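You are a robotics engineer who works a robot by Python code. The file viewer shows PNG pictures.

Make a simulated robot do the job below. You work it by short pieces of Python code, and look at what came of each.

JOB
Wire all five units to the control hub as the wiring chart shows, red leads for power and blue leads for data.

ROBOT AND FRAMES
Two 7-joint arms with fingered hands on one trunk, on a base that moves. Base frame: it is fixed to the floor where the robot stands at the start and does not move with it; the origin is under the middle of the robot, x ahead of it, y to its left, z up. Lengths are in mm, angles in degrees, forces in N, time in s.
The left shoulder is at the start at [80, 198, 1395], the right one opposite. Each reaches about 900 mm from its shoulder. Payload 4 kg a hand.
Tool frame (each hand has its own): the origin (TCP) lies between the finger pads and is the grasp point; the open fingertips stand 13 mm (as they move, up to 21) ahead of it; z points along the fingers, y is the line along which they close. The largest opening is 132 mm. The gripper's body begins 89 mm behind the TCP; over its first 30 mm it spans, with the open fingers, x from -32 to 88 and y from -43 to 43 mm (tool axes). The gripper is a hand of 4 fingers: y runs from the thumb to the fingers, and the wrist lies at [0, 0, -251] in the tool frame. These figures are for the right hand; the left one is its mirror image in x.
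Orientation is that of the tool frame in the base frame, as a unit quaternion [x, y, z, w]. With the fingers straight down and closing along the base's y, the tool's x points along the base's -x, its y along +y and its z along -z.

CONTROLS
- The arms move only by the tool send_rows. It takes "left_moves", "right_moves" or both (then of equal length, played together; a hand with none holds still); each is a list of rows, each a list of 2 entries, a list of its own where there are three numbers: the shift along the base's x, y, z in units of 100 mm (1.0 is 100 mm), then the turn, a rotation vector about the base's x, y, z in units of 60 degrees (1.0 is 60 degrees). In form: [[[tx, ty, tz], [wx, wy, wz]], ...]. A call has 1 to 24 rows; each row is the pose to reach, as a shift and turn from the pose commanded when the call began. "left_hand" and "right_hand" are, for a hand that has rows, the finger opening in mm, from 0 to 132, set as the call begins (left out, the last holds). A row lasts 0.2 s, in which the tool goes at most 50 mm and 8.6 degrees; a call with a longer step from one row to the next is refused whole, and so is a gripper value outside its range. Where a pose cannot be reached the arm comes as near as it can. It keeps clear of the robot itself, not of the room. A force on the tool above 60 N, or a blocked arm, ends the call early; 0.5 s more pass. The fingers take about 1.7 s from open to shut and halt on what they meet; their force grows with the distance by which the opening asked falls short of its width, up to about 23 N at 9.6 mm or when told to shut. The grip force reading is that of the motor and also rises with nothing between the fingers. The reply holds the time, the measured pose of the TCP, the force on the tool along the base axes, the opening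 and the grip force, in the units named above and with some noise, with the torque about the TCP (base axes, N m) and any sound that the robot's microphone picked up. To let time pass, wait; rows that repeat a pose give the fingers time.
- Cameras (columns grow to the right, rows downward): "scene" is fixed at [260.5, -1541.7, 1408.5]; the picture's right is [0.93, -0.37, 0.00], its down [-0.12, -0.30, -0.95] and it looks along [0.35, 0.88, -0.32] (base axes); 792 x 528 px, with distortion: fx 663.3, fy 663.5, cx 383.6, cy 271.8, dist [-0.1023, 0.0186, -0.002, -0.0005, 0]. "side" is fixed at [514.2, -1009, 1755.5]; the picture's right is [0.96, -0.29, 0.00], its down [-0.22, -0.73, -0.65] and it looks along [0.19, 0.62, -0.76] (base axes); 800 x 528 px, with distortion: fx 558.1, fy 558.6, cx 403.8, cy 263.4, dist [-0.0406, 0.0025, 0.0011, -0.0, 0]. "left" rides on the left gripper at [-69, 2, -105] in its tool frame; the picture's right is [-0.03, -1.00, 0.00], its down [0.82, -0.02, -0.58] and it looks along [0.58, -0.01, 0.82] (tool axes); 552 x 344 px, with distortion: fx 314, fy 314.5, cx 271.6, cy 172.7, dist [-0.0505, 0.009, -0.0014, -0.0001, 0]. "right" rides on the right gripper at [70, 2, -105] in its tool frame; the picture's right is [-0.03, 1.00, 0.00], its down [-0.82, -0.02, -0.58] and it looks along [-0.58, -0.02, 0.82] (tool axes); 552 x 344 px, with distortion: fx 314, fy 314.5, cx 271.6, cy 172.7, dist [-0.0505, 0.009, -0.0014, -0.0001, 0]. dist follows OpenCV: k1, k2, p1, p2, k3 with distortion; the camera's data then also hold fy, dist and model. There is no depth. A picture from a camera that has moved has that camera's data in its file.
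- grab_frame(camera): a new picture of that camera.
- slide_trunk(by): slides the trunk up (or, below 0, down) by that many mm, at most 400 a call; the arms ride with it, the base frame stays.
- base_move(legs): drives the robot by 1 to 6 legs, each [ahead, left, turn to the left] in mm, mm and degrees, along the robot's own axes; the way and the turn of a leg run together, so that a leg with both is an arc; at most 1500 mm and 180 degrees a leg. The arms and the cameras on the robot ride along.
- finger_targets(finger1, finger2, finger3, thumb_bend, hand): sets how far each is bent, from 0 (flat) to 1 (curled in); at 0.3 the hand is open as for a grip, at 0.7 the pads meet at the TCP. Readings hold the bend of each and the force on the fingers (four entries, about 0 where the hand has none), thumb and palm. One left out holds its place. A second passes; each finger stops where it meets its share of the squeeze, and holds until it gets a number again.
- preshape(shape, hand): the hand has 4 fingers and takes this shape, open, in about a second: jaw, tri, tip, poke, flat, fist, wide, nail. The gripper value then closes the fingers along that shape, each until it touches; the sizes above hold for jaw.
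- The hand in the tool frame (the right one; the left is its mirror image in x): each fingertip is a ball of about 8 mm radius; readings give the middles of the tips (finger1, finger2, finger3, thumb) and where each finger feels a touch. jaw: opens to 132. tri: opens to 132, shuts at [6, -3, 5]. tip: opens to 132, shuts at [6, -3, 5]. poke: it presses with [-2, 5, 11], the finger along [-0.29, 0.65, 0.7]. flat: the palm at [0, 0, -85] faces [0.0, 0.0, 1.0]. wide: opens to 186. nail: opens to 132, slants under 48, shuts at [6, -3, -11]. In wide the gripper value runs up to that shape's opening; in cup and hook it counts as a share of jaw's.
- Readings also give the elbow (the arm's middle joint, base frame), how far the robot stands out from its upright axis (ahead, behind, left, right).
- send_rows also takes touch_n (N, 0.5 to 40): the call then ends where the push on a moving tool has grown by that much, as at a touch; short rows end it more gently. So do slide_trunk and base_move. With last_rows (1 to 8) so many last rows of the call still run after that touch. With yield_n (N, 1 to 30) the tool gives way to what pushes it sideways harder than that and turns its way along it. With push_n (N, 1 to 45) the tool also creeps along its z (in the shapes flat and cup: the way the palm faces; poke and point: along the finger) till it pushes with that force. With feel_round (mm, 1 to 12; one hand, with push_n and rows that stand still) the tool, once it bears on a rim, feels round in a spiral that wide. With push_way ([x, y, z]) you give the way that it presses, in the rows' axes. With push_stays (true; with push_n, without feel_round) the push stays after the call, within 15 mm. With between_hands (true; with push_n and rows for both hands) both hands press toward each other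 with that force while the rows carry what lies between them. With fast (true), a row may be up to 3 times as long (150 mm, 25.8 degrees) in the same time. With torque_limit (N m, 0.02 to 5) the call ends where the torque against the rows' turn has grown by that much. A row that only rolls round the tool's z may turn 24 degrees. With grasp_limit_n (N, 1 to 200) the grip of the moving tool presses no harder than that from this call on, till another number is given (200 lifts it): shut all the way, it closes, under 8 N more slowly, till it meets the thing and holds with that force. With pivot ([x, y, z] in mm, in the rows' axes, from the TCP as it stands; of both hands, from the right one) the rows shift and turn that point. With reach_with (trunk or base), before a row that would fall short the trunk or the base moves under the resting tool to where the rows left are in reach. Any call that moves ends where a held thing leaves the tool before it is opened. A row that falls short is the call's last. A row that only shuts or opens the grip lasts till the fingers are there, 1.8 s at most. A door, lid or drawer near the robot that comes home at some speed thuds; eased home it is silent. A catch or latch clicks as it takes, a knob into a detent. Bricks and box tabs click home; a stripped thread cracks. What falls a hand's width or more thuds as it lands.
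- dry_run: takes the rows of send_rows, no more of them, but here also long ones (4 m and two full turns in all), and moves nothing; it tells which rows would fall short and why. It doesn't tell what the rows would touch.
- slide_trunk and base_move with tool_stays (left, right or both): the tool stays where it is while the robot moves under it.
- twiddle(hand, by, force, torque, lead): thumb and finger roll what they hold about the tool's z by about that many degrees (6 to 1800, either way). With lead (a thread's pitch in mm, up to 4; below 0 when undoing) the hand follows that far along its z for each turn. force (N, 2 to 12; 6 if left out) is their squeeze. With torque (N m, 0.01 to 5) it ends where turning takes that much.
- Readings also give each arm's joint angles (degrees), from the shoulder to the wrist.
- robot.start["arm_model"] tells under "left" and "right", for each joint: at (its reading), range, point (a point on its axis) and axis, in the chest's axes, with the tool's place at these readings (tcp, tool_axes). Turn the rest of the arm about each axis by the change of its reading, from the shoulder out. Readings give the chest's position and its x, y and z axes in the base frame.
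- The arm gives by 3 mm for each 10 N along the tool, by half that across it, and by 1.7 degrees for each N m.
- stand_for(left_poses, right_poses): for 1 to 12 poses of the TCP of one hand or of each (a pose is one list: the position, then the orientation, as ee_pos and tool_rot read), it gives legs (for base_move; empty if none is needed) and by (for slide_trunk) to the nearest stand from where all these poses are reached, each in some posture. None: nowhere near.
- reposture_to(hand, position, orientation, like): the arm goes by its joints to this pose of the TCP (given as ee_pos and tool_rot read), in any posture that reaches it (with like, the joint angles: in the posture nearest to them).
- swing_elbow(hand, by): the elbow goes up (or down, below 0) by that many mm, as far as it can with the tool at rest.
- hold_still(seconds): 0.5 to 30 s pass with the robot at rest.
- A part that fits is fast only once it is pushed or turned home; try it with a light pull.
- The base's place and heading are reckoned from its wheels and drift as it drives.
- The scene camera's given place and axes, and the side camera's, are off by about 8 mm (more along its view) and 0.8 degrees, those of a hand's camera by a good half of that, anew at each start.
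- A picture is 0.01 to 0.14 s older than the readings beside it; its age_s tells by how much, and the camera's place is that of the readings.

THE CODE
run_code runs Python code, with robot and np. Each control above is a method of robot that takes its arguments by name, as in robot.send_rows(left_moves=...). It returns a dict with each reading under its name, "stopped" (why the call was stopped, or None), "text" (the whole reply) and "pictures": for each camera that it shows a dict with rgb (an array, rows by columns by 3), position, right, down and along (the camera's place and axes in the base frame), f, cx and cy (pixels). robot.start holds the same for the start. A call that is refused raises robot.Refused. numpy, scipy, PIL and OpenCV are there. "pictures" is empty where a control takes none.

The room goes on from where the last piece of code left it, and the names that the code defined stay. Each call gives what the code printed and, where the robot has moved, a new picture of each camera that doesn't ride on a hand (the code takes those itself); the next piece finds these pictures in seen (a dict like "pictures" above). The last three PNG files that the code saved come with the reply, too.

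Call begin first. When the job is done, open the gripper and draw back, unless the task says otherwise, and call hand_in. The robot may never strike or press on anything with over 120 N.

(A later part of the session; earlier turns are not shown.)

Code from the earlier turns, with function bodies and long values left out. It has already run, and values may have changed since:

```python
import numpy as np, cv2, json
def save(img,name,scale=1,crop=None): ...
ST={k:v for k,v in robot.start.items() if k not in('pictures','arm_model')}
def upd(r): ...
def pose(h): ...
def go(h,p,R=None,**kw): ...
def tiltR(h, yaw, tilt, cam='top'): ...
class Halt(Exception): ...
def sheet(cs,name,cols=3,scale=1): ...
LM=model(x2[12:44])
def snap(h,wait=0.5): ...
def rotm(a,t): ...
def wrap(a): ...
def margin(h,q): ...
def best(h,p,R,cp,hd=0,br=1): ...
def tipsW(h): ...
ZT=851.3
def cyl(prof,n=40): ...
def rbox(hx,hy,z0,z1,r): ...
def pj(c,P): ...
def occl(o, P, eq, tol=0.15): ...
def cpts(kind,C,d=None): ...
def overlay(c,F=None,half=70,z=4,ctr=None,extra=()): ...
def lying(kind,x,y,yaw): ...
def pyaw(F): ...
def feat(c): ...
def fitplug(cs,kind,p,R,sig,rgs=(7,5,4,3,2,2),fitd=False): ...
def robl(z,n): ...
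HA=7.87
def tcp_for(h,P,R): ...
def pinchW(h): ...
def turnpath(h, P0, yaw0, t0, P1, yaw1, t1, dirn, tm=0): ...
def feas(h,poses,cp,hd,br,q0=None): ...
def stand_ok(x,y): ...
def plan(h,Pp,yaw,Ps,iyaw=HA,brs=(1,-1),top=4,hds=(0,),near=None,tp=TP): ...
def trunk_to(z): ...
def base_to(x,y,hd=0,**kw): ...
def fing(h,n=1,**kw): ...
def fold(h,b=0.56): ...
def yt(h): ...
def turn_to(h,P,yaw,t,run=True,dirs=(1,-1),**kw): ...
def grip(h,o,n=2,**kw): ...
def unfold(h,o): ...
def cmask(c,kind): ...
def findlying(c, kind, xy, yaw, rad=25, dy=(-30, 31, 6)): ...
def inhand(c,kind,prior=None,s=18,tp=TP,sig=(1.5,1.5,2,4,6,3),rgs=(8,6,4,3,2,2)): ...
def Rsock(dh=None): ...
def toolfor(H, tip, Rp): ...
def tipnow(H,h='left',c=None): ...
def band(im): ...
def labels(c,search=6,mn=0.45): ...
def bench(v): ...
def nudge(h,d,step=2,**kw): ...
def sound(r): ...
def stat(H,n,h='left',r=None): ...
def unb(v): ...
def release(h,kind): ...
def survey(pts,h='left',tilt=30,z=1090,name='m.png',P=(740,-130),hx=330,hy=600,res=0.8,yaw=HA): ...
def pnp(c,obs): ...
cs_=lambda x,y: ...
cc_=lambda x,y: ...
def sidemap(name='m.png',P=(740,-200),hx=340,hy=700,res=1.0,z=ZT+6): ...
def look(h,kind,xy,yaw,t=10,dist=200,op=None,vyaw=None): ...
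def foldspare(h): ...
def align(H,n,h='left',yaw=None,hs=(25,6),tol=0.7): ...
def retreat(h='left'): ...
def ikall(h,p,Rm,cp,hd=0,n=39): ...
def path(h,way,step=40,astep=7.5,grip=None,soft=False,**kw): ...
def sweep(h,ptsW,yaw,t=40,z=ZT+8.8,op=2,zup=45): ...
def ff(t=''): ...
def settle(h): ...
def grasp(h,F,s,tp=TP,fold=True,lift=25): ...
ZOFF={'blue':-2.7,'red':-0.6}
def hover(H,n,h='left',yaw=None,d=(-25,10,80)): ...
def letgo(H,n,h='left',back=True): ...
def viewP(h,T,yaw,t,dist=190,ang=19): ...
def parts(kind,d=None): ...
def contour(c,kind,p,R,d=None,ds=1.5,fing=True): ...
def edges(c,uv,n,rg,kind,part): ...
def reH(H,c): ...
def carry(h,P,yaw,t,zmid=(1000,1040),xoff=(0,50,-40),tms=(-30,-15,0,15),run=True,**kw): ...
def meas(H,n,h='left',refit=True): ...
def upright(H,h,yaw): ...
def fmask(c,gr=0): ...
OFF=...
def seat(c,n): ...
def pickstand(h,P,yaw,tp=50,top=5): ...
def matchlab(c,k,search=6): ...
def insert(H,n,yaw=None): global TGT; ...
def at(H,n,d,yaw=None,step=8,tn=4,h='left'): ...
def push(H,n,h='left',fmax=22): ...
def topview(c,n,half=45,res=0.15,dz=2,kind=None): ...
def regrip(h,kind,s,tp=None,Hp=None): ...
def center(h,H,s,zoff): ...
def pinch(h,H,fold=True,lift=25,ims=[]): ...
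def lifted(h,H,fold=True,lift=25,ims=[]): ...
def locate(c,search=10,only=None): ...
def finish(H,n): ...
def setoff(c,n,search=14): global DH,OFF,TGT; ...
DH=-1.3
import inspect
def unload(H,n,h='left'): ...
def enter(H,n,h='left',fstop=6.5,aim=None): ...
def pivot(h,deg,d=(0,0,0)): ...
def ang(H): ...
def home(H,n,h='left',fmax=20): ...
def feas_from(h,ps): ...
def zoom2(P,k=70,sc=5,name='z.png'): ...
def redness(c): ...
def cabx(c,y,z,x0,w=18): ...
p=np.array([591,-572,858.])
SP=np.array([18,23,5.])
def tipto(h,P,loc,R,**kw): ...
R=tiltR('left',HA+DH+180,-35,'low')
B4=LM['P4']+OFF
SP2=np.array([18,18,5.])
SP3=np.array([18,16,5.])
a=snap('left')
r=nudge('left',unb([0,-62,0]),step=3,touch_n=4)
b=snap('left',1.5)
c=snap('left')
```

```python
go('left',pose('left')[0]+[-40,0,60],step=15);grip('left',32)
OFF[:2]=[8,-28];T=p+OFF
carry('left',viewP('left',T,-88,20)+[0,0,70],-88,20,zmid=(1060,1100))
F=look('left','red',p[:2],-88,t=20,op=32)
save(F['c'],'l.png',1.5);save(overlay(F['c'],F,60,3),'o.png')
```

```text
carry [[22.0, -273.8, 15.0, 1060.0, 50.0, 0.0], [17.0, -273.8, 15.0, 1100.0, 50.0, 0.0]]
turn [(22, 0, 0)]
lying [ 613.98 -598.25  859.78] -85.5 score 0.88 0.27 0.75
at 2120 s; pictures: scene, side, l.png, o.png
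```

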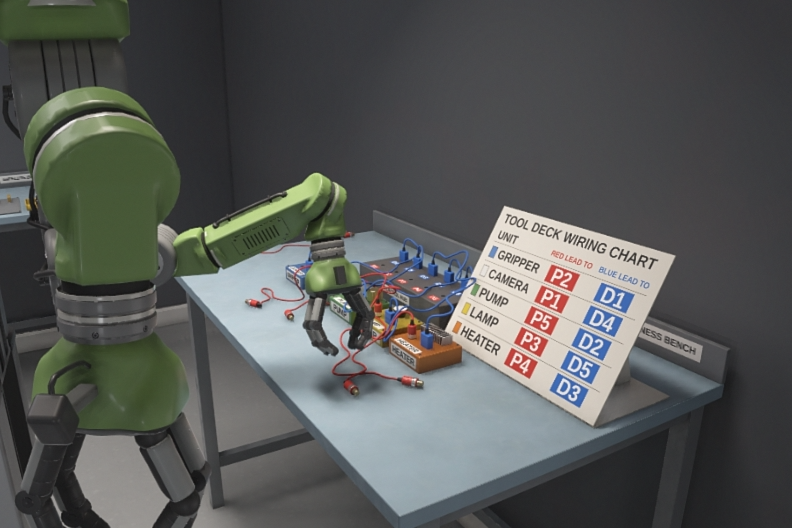

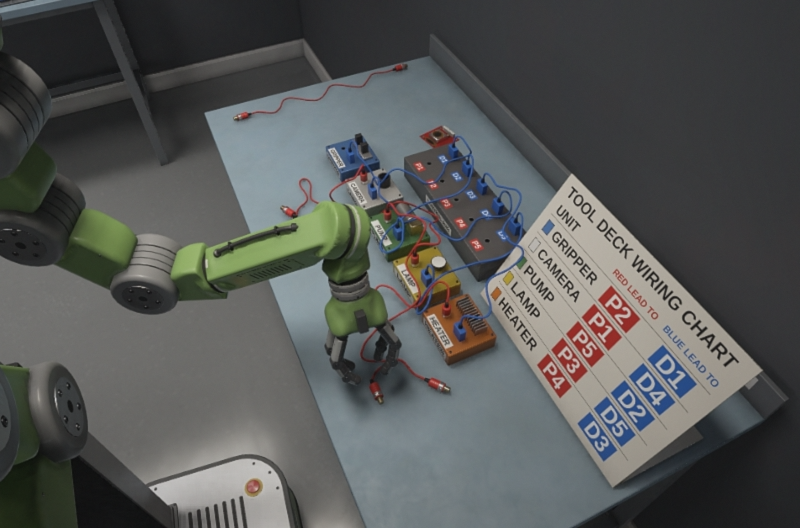

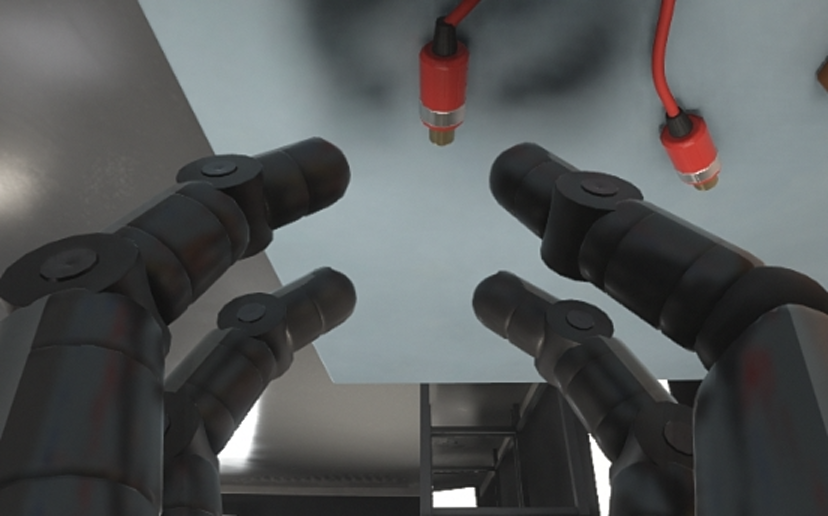

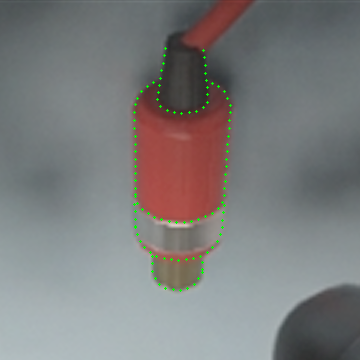

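```python
H=grasp('left',F,20.5,53)
print(ST['left_finger forces'],pinchW('left'))
```

```text
turn [(32, 3, 0)]
pre [-0.48  0.88  0.36] -84.5 0.52 0.66
down False [-0.2   1.38  0.29] [0.1, 0.1, 0.0, 0.0, 0.1, 0.0]
inhand pinch in plug [ -1.45  -0.12 -19.92] ang 36.2 side -0.3 roll 0.2 0.56 0.71 [0.06 0.05 0.28 0.27 0.25 1.7 ]
inhand pinch in plug [ -0.34   0.28 -20.26] ang 36.2 side 0.1 roll 0.9 0.51 0.72 [0.06 0.05 0.29 0.28 0.24 1.69]
grip [11.6, 0.1, 0.0, 0.0, 11.4, 0.0] 10.5 [-17.9, 13.9, 4.5] [-17.8, -13.5, 5.5] 6.8 -6.0
Traceback (most recent call last):
  File "code169", line 1, in <module>
    H=grasp('left',F,20.5,53)
  File "code60", line 22, in grasp
    return pinch(h,H,fold,lift,ims)
  File "code95", line 7, in pinch
    if ST[h+'_finger forces'][0]<16: save(snap(h),'l.png',1.5);raise Halt('no grip')
                                                               ^^^^^^^^^^^^^^^^^^^^^
Halt: no grip
at 2143 s; pictures: scene, side, l.png
```

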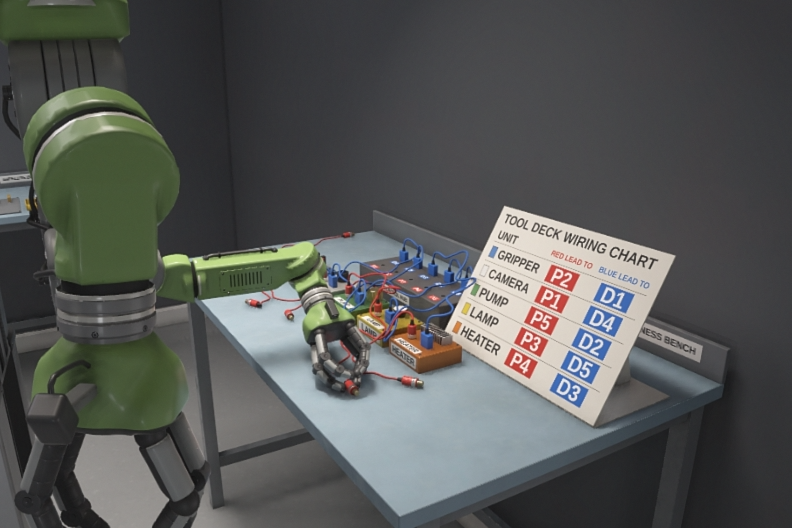

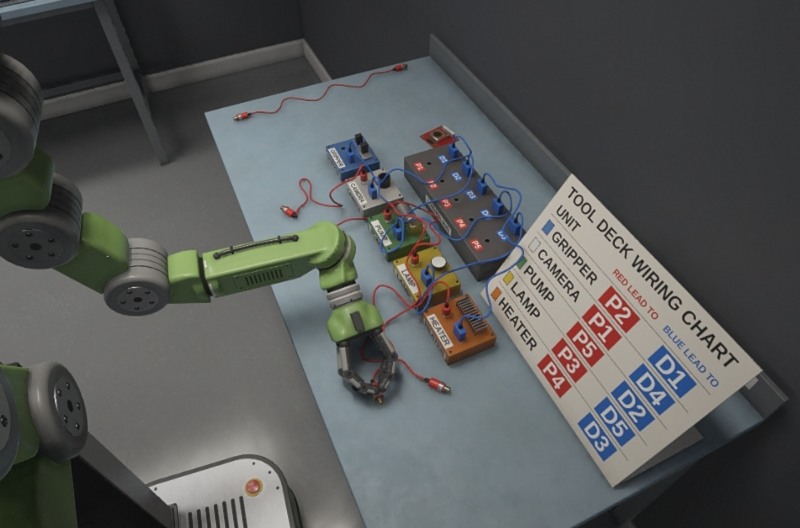

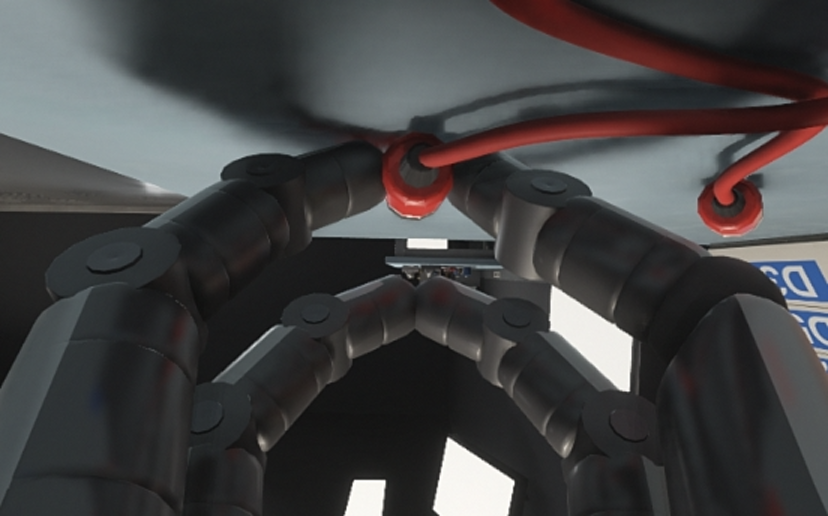

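```python
c=snap('left');Hx=inhand(c,'red',s=20,tp=53,sig=(2,2,2,4,4,4))
H=regrip('left','red',19.5)
print(ST['left_finger forces'],pinchW('left'))
```

```text
inhand pinch in plug [ -0.01  -0.01 -20.26] ang 36.2 side 1.0 roll -2.2 0.38 0.74 [0.07 0.06 0.36 0.28 0.26 2.76]
inhand pinch in plug [ -0.63  -0.7  -21.02] ang 35.9 side 0.4 roll -0.8 0.55 0.72 [0.06 0.06 0.3  0.29 0.25 1.69]
inhand pinch in plug [ -0.52  -0.49 -20.64] ang 36.1 side 0.4 roll -0.6 0.54 0.74 [0.06 0.06 0.29 0.29 0.25 1.68]
inhand pinch in plug [ -0.44   0.01 -18.05] ang 36.2 side 0.6 roll -0.2 0.51 0.77 [0.06 0.05 0.28 0.24 0.24 1.65]
inhand pinch in plug [ -0.73   0.66 -18.9 ] ang 36.0 side 0.8 roll -0.2 0.53 0.77 [0.06 0.05 0.28 0.25 0.24 1.67]
grip [10.8, 0.0, 0.0, 0.0, 9.4, 0.0] 10.4 [-18.3, 13.4, 4.4] [-18.5, -13.2, 5.4] 7.7 -4.2
Traceback (most recent call last):
  File "code170", line 2, in <module>
    H=regrip('left','red',19.5)
  File "code92", line 6, in regrip
    c=snap(h);H=inhand(c,kind,s=s+1,tp=t,sig=(2,2,2,3,2,2));H=center(h,H,s,ZOFF[kind]);return pinch(h,H)
                                                                                              ~~~~~^^^^^
  File "code95", line 7, in pinch
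    if ST[h+'_finger forces'][0]<16: save(snap(h),'l.png',1.5);raise Halt('no grip')
                                                               ^^^^^^^^^^^^^^^^^^^^^
Halt: no grip
at 2165 s; pictures: scene, side, l.png
```

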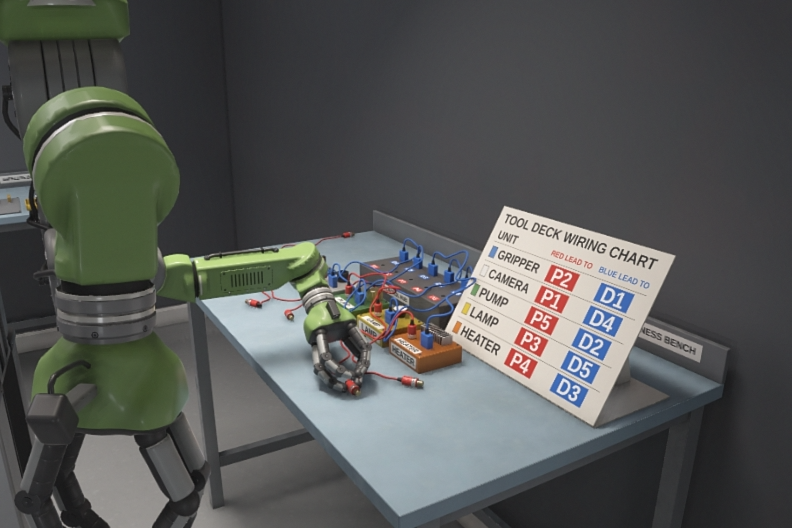

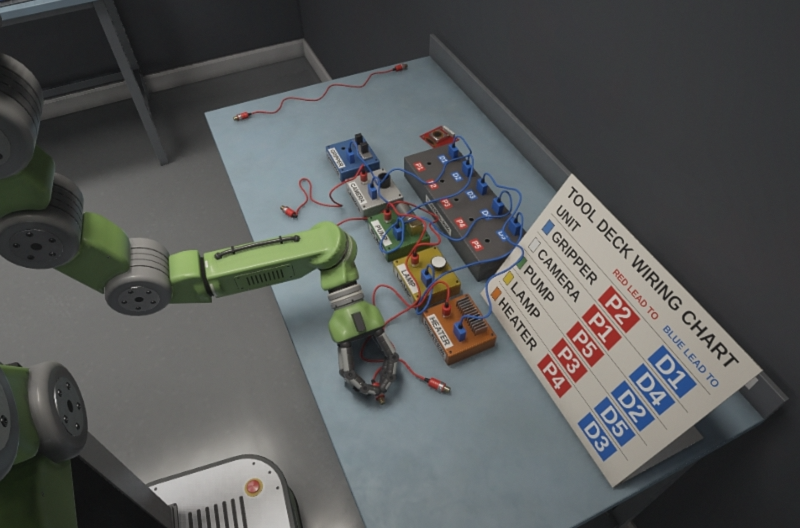

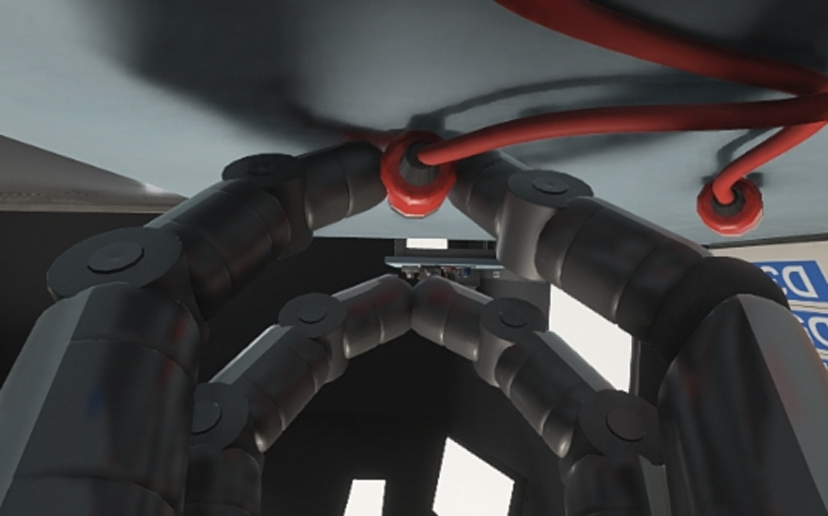

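```python
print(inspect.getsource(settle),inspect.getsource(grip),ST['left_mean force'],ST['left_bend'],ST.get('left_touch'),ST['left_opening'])
nudge('left',[0,0,5],step=2);upd(robot.hold_still(seconds=1));print(ST['left_finger forces'],ST['left_mean force'])
for o in(8,4,0):
    r=grip('left',o,3);upd(robot.hold_still(seconds=1));print(o,ST['left_finger forces'],ST['left_opening'],ST['left_fingertips'])
save(snap('left'),'l.png',1.5)
```

```text
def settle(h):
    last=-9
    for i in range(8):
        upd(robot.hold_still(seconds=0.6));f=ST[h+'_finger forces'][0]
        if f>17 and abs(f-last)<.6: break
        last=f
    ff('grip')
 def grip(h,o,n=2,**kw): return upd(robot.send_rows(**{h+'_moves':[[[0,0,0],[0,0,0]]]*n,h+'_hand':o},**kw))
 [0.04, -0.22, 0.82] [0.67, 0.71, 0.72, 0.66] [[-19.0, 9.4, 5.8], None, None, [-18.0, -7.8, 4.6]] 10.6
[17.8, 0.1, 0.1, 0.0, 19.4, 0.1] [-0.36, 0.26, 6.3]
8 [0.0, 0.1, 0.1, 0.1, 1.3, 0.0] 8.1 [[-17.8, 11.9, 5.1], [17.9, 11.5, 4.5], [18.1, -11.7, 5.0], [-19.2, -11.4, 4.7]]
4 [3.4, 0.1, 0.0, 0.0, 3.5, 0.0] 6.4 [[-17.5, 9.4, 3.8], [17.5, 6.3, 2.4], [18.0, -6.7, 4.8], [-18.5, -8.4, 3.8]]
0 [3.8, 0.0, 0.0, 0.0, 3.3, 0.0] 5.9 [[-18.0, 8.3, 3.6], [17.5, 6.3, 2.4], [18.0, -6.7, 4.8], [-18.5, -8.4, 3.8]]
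at 2174 s; pictures: scene, side, l.png
```

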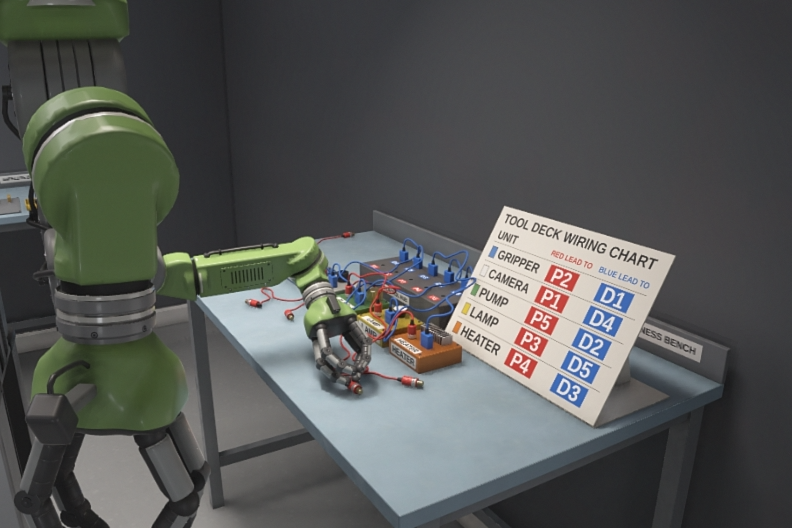

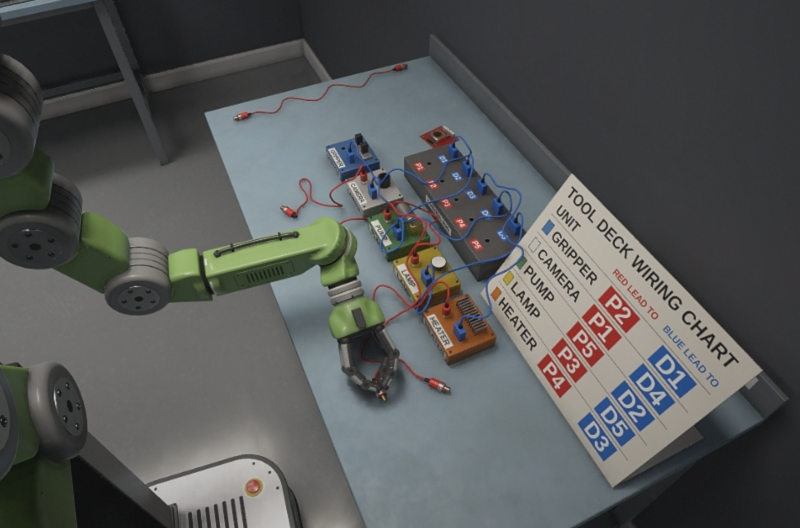

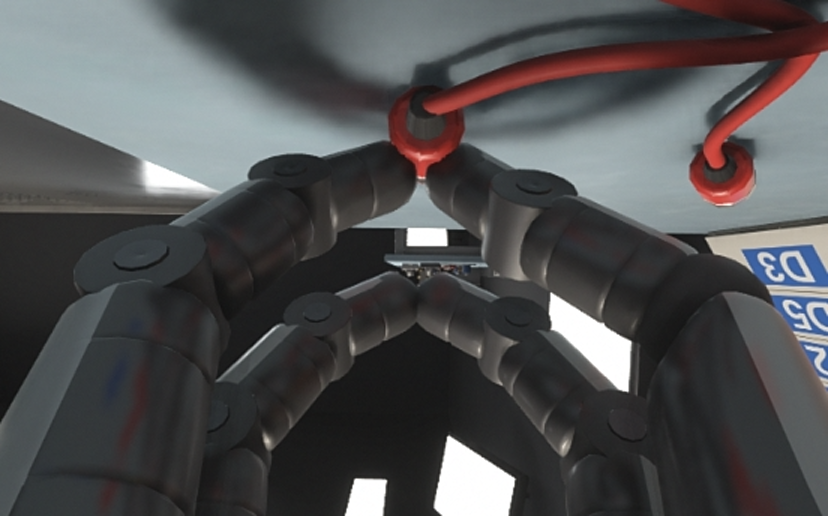

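```python
grip('left',32);upd(robot.hold_still(seconds=1.0));nudge('left',[0,0,-3],step=1)
c=snap('left');H=inhand(c,'red',s=19,tp=53,sig=(3,3,3,4,4,4));H=center(c['hand'],H,19.5,-0.3);print(pinchW('left'),ST['left_mean force'],ST['left_finger forces'])
for i in range(5):
    if ST['left_mean force'][2]>1.0: break
    nudge('left',[0,0,-0.8],step=1);upd(robot.hold_still(seconds=0.6));print(pinchW('left'),ST['left_mean force'],ST['left_finger forces'])
c=snap('left');H=inhand(c,'red',(H['pl'],H['Rl']),sig=(2,2,2,3,2,2));save(c,'l.png',1.5);save(overlay(c,H,60,3),'o.png')
```

```text
inhand pinch in plug [ -0.82   3.45 -17.19] ang 31.7 side 8.0 roll 0.6 0.64 0.23 [0.2  0.06 1.08 0.5  0.71 3.26]
inhand pinch in plug [ -0.27   0.83 -18.29] ang 29.7 side 7.9 roll 0.7 0.85 0.16 [0.08 0.13 0.64 0.45 0.39 1.89]
inhand pinch in plug [ -1.45   2.07 -14.58] ang 23.7 side 4.3 roll 0.4 0.73 0.41 [0.08 0.06 0.37 0.35 0.41 1.8 ]
inhand pinch in plug [ -0.73   1.39 -20.83] ang 23.0 side 9.4 roll 1.4 0.95 0.21 [0.32 0.32 0.51 1.55 1.65 1.87]
inhand pinch in plug [ -0.42   0.45 -19.63] ang 22.7 side 10.5 roll 1.2 0.96 0.18 [0.21 0.3  0.45 1.37 1.1  1.88]
[ 604.81 -570.72  860.7 ] [0.05, -0.26, -0.43] [0.1, 0.0, 0.0, 0.0, 0.1, 0.1]
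[ 605.51 -569.72  860.4 ] [0.28, -0.15, 0.11] [0.4, 0.0, 0.1, 0.0, 0.0, 0.1]
[ 605.35 -569.7   860.61] [0.16, 0.88, 2.71] [2.5, 0.0, 0.1, 0.0, 0.0, 0.0]
inhand pinch in plug [  0.48  -0.6  -21.3 ] ang 22.6 side 9.5 roll 1.8 0.81 0.22 [0.12 0.35 0.54 1.41 0.67 1.88]
at 2186 s; pictures: scene, side, l.png, o.png
```

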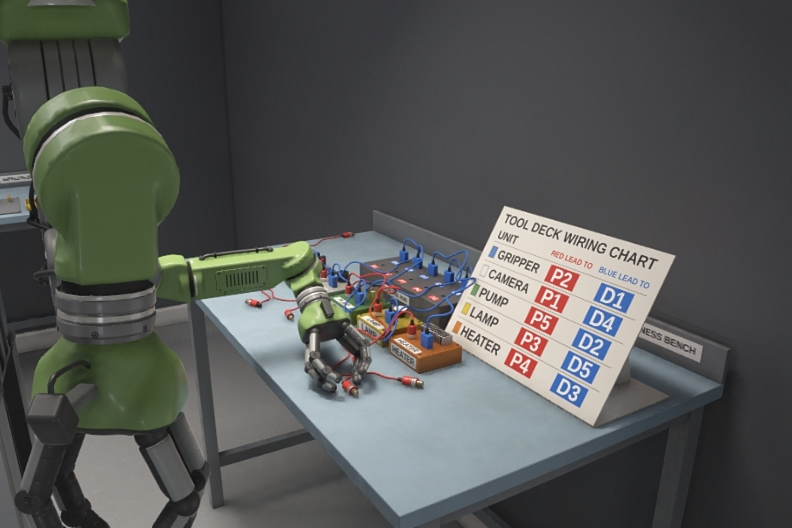

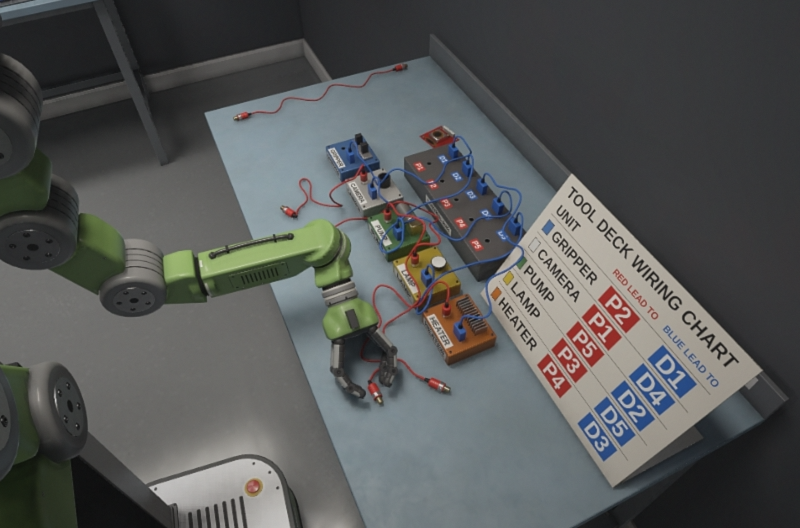

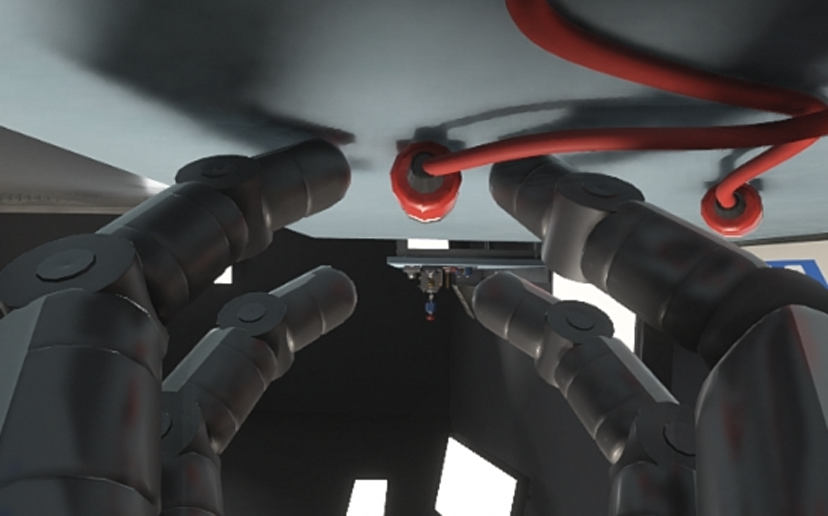

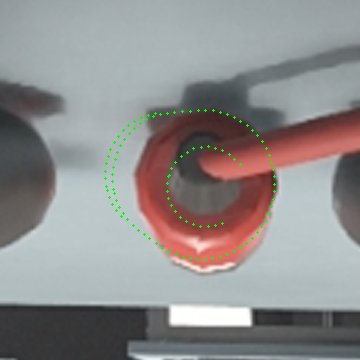

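```python
nudge('left',[0,0,50],step=8)
F=look('left','red',np.array([612,-600])-OFF[:2],-86,t=20,op=32)
def approach(h,F,s,tp,zoff):
    kind=F['kind'];yaw=pyaw(F);G=F['p']+F['R'].apply([0,0,-s]);G[2]=ZT+8.2;R=tiltR(h,yaw,tp,'low')
    turn_to(h,G+[0,0,50],yaw,tp);r=go(h,tcp_for(h,G+[0,0,14],R),R,step=8,touch_n=4,soft=True)
    c=snap(h);F2=fitplug([c],kind,F['p'],F['R'],[1,2,1,2,1,.5]);print('pre',F2['p']-F['p'],round(pyaw(F2),1),F2['rms'],F2['good'])
    if r['stopped'] or F2['good']<.45 or np.linalg.norm(F2['p']-F['p'])>3.5:
        save(c,'l.png',1.5);save(overlay(c,F2,60,3),'o.png');raise Halt('pre-grasp doubt '+str(r['stopped']))
    yaw+=wrap(pyaw(F2)-yaw)*.7;lat=F['R'].as_matrix()[:,1];G=G+lat*((F2['p']-F['p'])@lat);G[2]=ZT+10;R=tiltR(h,yaw,tp,'low')
    r=go(h,tcp_for(h,G,R),R,step=2,touch_n=3,soft=True);print('down',bool(r['stopped']),pinchW(h)-G,ST[h+'_finger forces'])
    c=snap(h);Rl=c['Rt'].inv()*F2['R'];H=inhand(c,kind,(c['Rt'].inv().apply(F2['p']-c['pt']),Rl),sig=(2,2,2,3,2,2),rgs=(6,4,3,2))
    H=center(h,H,s,zoff);c=snap(h,0.5);save(c,'l.png',1.5);save(overlay(c,H,60,3),'o.png');print(pinchW(h),ST[h+'_mean force'],ST[h+'_finger forces'],tipsW(h)[[0,3]]);return H
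H=approach('left',F,19.5,52,-0.3)
```

```text
turn [(32, -1, 0)]
lying [ 612.24 -598.41  858.88] -81.2 score 0.89 0.31 0.75
turn [(32, 5, 0)]
pre [-0.46  1.26  0.6 ] -80.6 0.54 0.66
down False [ 2.76 -0.25  1.15] [0.1, 0.0, 0.0, 0.0, 0.0, 0.1]
inhand pinch in plug [ -3.09   2.48 -17.36] ang 37.5 side -0.4 roll -0.7 0.5 0.71 [0.07 0.04 0.28 0.22 0.25 1.72]
inhand pinch in plug [ -0.22   0.21 -20.22] ang 37.4 side 0.3 roll -0.3 0.51 0.71 [0.06 0.05 0.29 0.27 0.25 1.7 ]
inhand pinch in plug [ -0.39  -0.02 -20.35] ang 37.5 side -0.3 roll -0.5 0.46 0.72 [0.06 0.05 0.29 0.25 0.25 1.71]
inhand pinch in plug [ -0.32   0.16 -18.84] ang 37.5 side -0.1 roll 0.0 0.53 0.7 [0.06 0.05 0.28 0.26 0.24 1.71]
[ 609.04 -578.45  859.54] [0.58, 0.22, 2.3] [2.0, 0.0, 0.0, 0.0, 0.0, 0.0] [[ 585.15 -582.29  860.11]
 [ 632.82 -573.91  859.02]]
at 2201 s; pictures: scene, side, l.png, o.png
```

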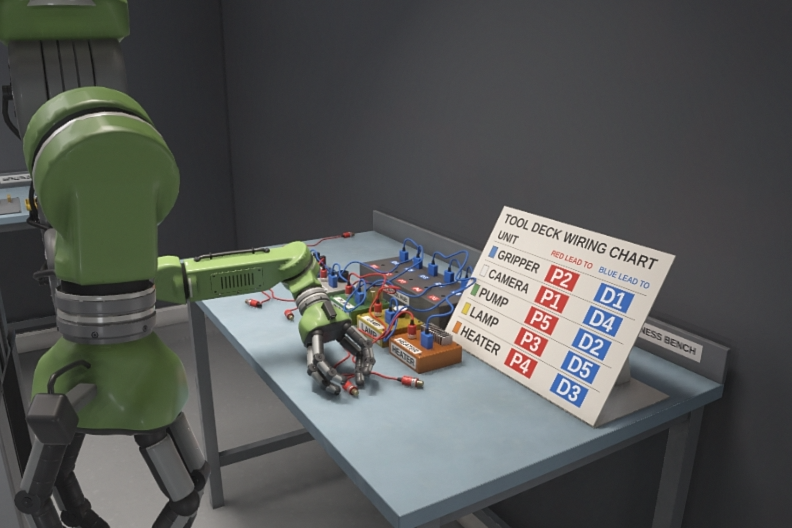

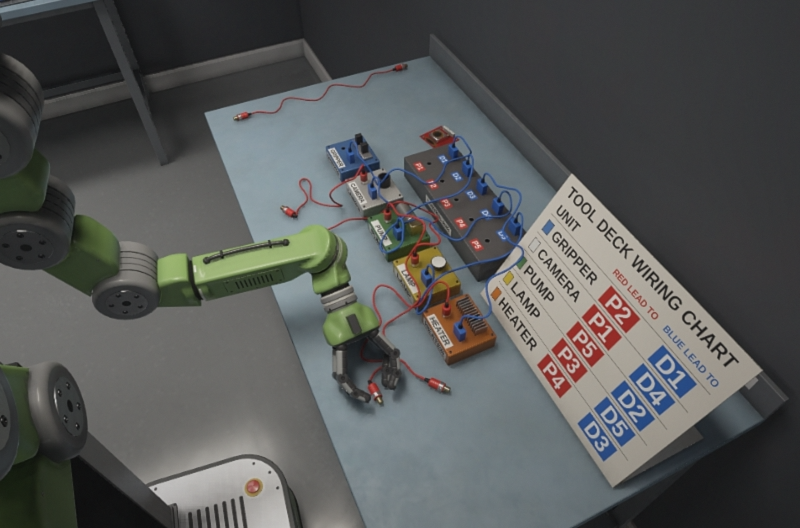

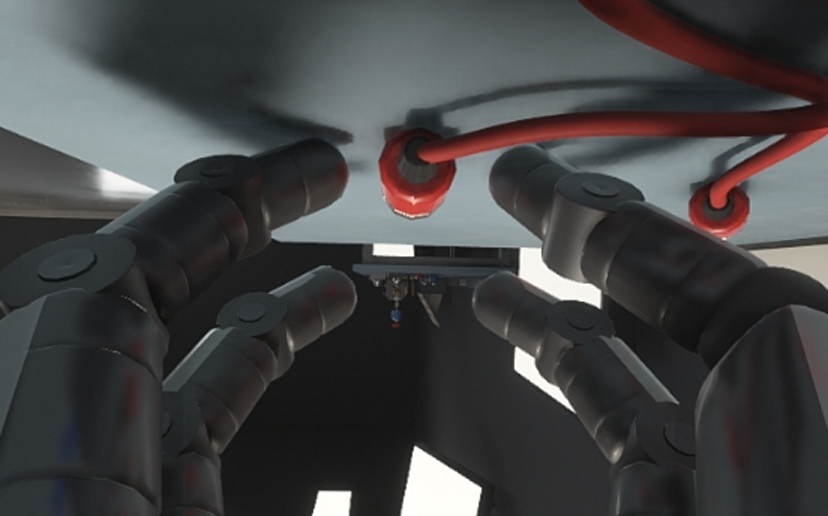

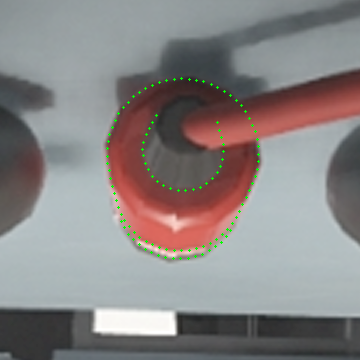

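```python
for o in(20,16,13,10,7,4,0):
    grip('left',o,3);upd(robot.hold_still(seconds=0.8));print(o,ST['left_finger forces'],ST['left_mean force'],ST['left_fingertips'][0],ST['left_fingertips'][3],ST.get('left_touch'))
settle('left');c=snap('left');Hx=inhand(c,'red',(H['pl'],H['Rl']),sig=(2,2,2,3,2,2));save(overlay(c,Hx,60,3),'o.png')
```

```text
20 [2.3, 0.0, 0.0, 0.0, 0.1, 0.0] [0.64, 0.06, 2.4] [-18.4, 18.6, 6.0] [-17.8, -18.3, 6.0] [[-23.0, 18.2, 15.0], None, None, None]
16 [1.8, 0.1, 0.0, 0.1, 0.2, 0.0] [0.58, 0.3, 1.68] [-17.9, 15.2, 5.8] [-17.5, -16.1, 5.0] [[-23.5, 14.0, 13.9], None, None, None]
13 [2.7, 0.1, 0.0, 0.0, 2.2, 0.0] [0.02, -0.05, 0.64] [-17.6, 13.8, 5.3] [-18.0, -15.3, 4.9] [[-18.5, 8.7, 8.1], None, None, [-18.3, -9.1, 5.6]]
10 [4.1, 0.0, 0.1, 0.0, 3.0, 0.0] [0.09, 0.03, 1.72] [-17.6, 13.8, 5.3] [-18.0, -15.3, 4.9] [[-20.3, 9.0, 8.3], None, None, [-18.0, -8.3, 4.4]]
7 [5.4, 0.1, 0.0, 0.0, 4.7, 0.0] [-0.09, -0.05, 1.09] [-17.6, 13.8, 5.3] [-17.7, -13.8, 4.6] [[-18.8, 9.4, 6.3], None, None, [-18.6, -9.0, 6.4]]
4 [9.0, 0.1, 0.1, 0.1, 7.7, 0.1] [-0.37, 0.06, 1.13] [-17.6, 13.8, 5.3] [-17.7, -13.8, 4.6] [[-19.3, 9.4, 6.2], None, None, [-17.8, -8.6, 5.1]]
0 [10.4, 0.0, 0.1, 0.0, 9.4, 0.0] [-0.1, -0.04, 0.69] [-17.6, 13.8, 5.3] [-17.8, -13.3, 5.6] [[-19.3, 8.9, 5.7], None, None, [-17.5, -7.4, 5.2]]
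grip [10.6, 0.0, 0.1, 0.0, 9.6, 0.0] 10.5 [-17.6, 13.8, 5.3] [-17.8, -13.3, 5.6] 6.6 -5.6
inhand pinch in plug [ -0.02  -0.44 -17.71] ang 36.7 side -0.0 roll 0.1 0.49 0.69 [0.07 0.06 0.35 0.3  0.27 1.76]
at 2219 s; pictures: scene, side, o.png
```

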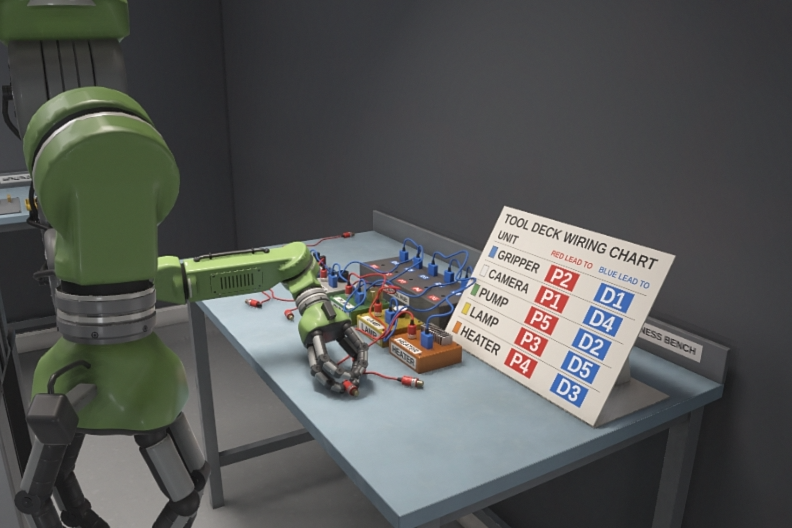

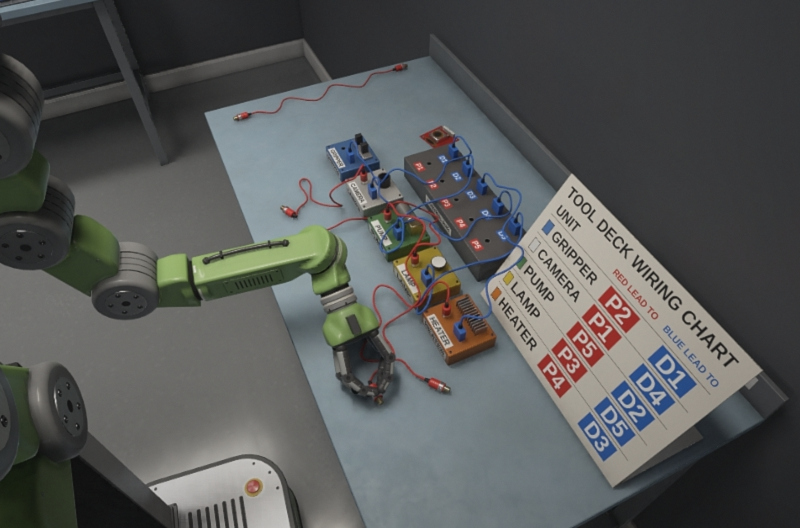

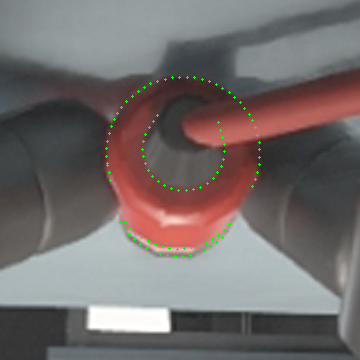

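```python
grip('left',28);upd(robot.hold_still(seconds=1.0));nudge('left',[0,0,2.5],step=1);upd(robot.hold_still(seconds=0.6))
c=snap('left');H=inhand(c,'red',(Hx['pl'],Hx['Rl']),sig=(2,2,2,3,2,2));H=center('left',H,19.5,-1.2);upd(robot.hold_still(seconds=0.6));print(pinchW('left'),ST['left_mean force'],ST['left_finger forces'])
for o in(16,12,8,4,0):
    grip('left',o,3);upd(robot.hold_still(seconds=0.8));print(o,ST['left_finger forces'],ST['left_mean force'],ST['left_fingertips'][0],ST['left_fingertips'][3],ST.get('left_touch'))
settle('left');c=snap('left');Hx=inhand(c,'red',(H['pl'],H['Rl']),sig=(2,2,2,3,2,2));save(overlay(c,Hx,60,3),'o.png');print(ST['text'])
```

```text
inhand pinch in plug [ -3.23  -0.13 -18.97] ang 37.6 side -0.1 roll -0.1 0.55 0.72 [0.07 0.05 0.31 0.24 0.25 1.7 ]
inhand pinch in plug [ -0.6   -0.67 -20.21] ang 37.5 side -0.2 roll 0.5 0.5 0.73 [0.06 0.05 0.29 0.24 0.24 1.7 ]
inhand pinch in plug [ -1.04  -0.09 -19.17] ang 37.5 side -0.1 roll 1.4 0.52 0.71 [0.06 0.05 0.29 0.25 0.24 1.7 ]
[ 609.48 -579.45  860.84] [0.06, 0.3, 0.02] [0.0, 0.0, 0.0, 0.0, 0.0, 0.0]
16 [1.1, 0.0, 0.0, 0.0, 1.1, 0.1] [-0.02, -0.04, 0.39] [-17.7, 15.1, 5.3] [-18.4, -15.4, 4.5] [[-17.5, 7.2, 5.3], None, None, [-17.7, -8.0, 4.9]]
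12 [5.0, 0.0, 0.0, 0.1, 4.8, 0.0] [-0.03, 0.31, 0.52] [-18.1, 14.2, 4.8] [-17.0, -14.0, 5.9] [[-18.7, 7.9, 5.2], None, None, [-17.8, -7.8, 5.2]]
8 [7.9, 0.0, 0.0, 0.1, 7.9, 0.0] [-0.1, -0.34, -0.06] [-17.8, 13.3, 4.1] [-17.0, -14.0, 5.9] [[-17.4, 8.1, 4.8], None, None, [-18.7, -9.2, 4.5]]
4 [16.9, 0.1, 0.0, 0.0, 16.7, 0.0] [-0.01, 0.08, 0.14] [-17.8, 13.3, 4.1] [-17.8, -13.4, 5.1] [[-18.5, 7.8, 4.3], None, None, [-17.3, -7.8, 5.0]]
0 [21.1, 0.0, 0.0, 0.0, 21.2, 0.0] [0.05, 0.01, -0.12] [-17.8, 13.3, 4.1] [-17.8, -13.4, 5.1] [[-18.2, 7.8, 3.8], None, None, [-17.3, -8.2, 4.2]]
grip [21.2, 0.0, 0.1, 0.0, 21.2, 0.0] 22.7 [-17.8, 13.3, 4.1] [-17.8, -13.4, 5.1] 4.9 -4.8
inhand pinch in plug [ -0.57  -0.26 -17.95] ang 36.9 side 0.2 roll 1.1 0.42 0.74 [0.07 0.06 0.36 0.3  0.27 1.78]
time: 2238.0
left_ee_pos: [610.6, -586.5, 878.0]
left_tool_rot: [0.685, -0.582, 0.335, 0.283]
left_wrist_force: [-0.3, 0.6, 0.1]
left_mean force: [0.2, -0.07, -0.07]
left_wrist_torque: [-0.01, 0.03, 0.0]
left_opening: 11.0
left_gripper_force: 23.5
left_shape: jaw
left_bend: [0.67, 0.72, 0.72, 0.66]
left_finger forces: [21.2, 0.0, 0.1, 0.0, 21.2, 0.0]
left_fingertips: [[-17.8, 13.3, 4.1], [17.4, 4.9, 2.2], [18.3, -4.8, 2.0], [-17.8, -13.4, 5.1]]
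left_touch: [[-17.7, 8.7, 4.6], -, -, [-17.6, -8.0, 4.7]]
left_joint angles: [-2.4, -8.9, 20.6, 79.6, 80.8, -97.1, -141.8]
left_elbow: [276.1, -372.7, 1062.7]
right_ee_pos: [218.7, -1157.7, 1102.0]
right_tool_rot: [-0.552, 0.831, -0.021, -0.069]
right_wrist_force: [0.1, -0.2, -0.6]
right_mean force: [0.18, -0.41, -0.25]
right_wrist_torque: [-0.03, -0.05, 0.01]
right_opening: 29.7
right_gripper_force: 0.1
right_shape: jaw
right_bend: [0.61, 0.61, 0.61, 0.61]
right_finger forces: [0.0, 0.0, 0.0, 0.0, 0.1, 0.0]
right_fingertips: [[18.2, 23.4, 5.5], [-17.8, 22.8, 5.8], [-18.4, -23.1, 4.8], [17.6, -23.3, 5.2]]
right_joint angles: [86.6, -27.7, 96.3, 56.1, 98.5, 165.0, -143.0]
right_elbow: [229.2, -857.1, 1209.3]
trunk travel left (down, up): [-795.0, 45.0]
robot x, y, heading: [144.0, -569.7, -0.9]
stands out: [514.0, 275.0, 275.0, 665.0]
chest position: [147.8, -568.8, 1385.1]
chest axes: [[0.9999, -0.0124, -0.0009], [0.0124, 0.9999, 0.0009], [0.0009, -0.0009, 1.0]]
stops so far: 3
at 2238 s; pictures: scene, side, o.png
```

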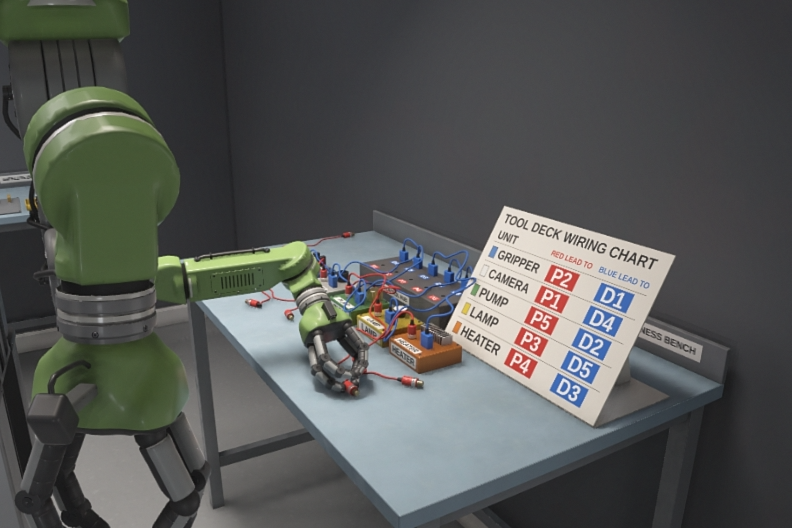

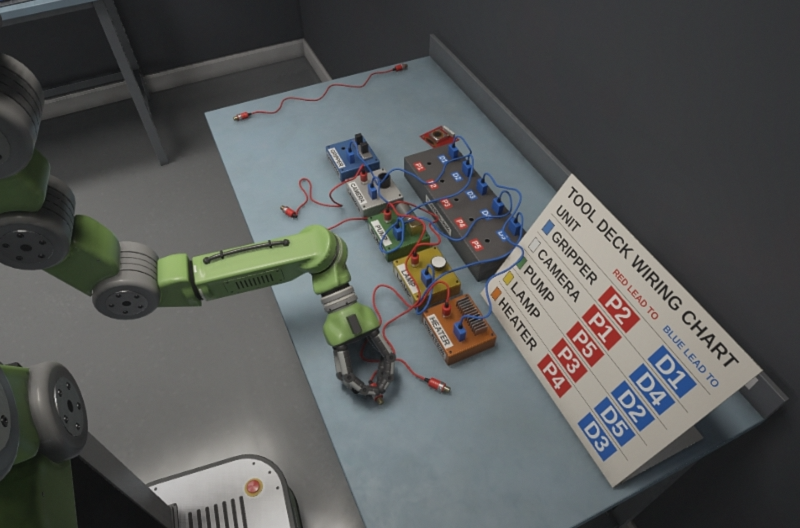

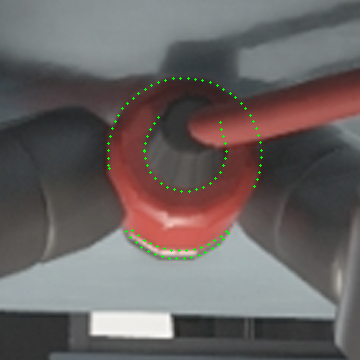

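```python
ZOFF['red']=-1.1
_center0=center
def center(h,H,s,zoff):
    H=_center0(h,H,s,zoff)
    for i in range(3):
        upd(robot.hold_still(seconds=0.5));f=ST[h+'_finger forces']
        if max(f[0],f[4])<0.35: break
        print('tip on table, up');nudge(h,[0,0,1.0],step=1)
    return H
H=lifted('left',Hx);print(ST['left_finger forces'])
go('left',pose('left')[0]+[10,50,90],step=12)
carry('left',LM['P5']+np.array([16,-36,0])+unb([-110,20,150]),HA+180,-38,zmid=(1030,1070),run=False)
```

```text
grip [21.3, 0.1, 0.0, 0.1, 21.1, 0.0] 22.7 [-17.8, 13.3, 4.1] [-17.8, -13.4, 5.1] 4.9 -4.8
fold [18.4, 8.5, -15.7] [21.0, 0.1, 0.0, 0.1, 21.0, 0.0]
inhand pinch in plug [ -0.04  -0.76 -16.98] ang 37.4 side 1.0 roll 1.3 0.47 0.71 [0.05 0.05 0.22 0.27 0.26 2.27]
[21.1, 0.1, 0.0, 0.0, 21.1, 0.0]
carry [[18.0, 268.5, 0.0, 1030.0, 50.0, 0.2], [16.3, 268.5, 0.0, 1030.0, 50.0, 0.0]]
at 2249 s; pictures: scene, side, o.png
```

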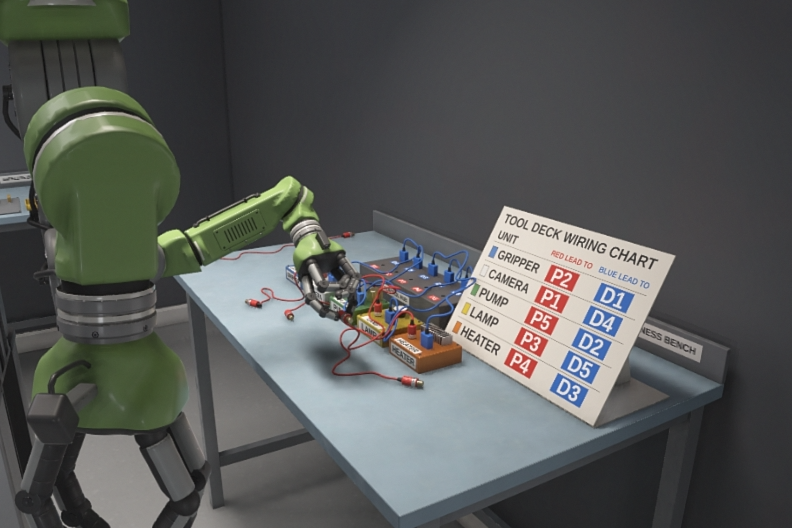

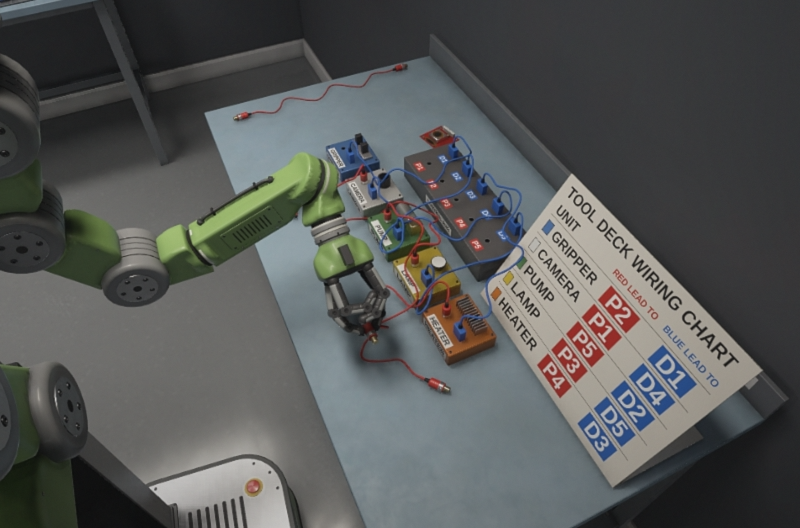

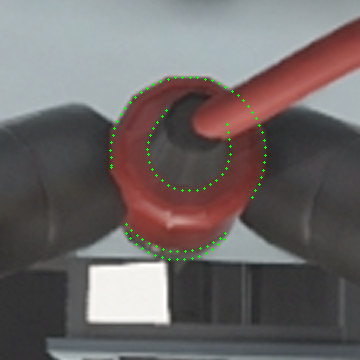

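```python
OFF[:2]=[16,-36]
carry('left',LM['P5']+OFF+unb([-110,20,170]),HA+180,-38,zmid=(1050,1080))
c=snap('left');H=reH(H,c);save(c,'l.png',1.5);print(ST['left_finger forces'],ST['left_mean force']);zoom2([800,-330,950],90,4)
```

```text
carry [[9.2, 268.5, 0.0, 1050.0, 50.0, 0.0], [9.2, 268.5, 0.0, 1050.0, 50.0, 0.2]]
inhand pinch in plug [ -1.78  -0.99 -17.69] ang 29.2 side -0.7 roll -1.7 0.83 0.5 [0.08 0.11 0.26 0.57 0.3  1.77]
[21.4, 0.0, 0.0, 0.0, 21.4, 0.0] [-0.25, 0.33, 0.14]
at 2264 s; pictures: scene, side, l.png, z.png
```

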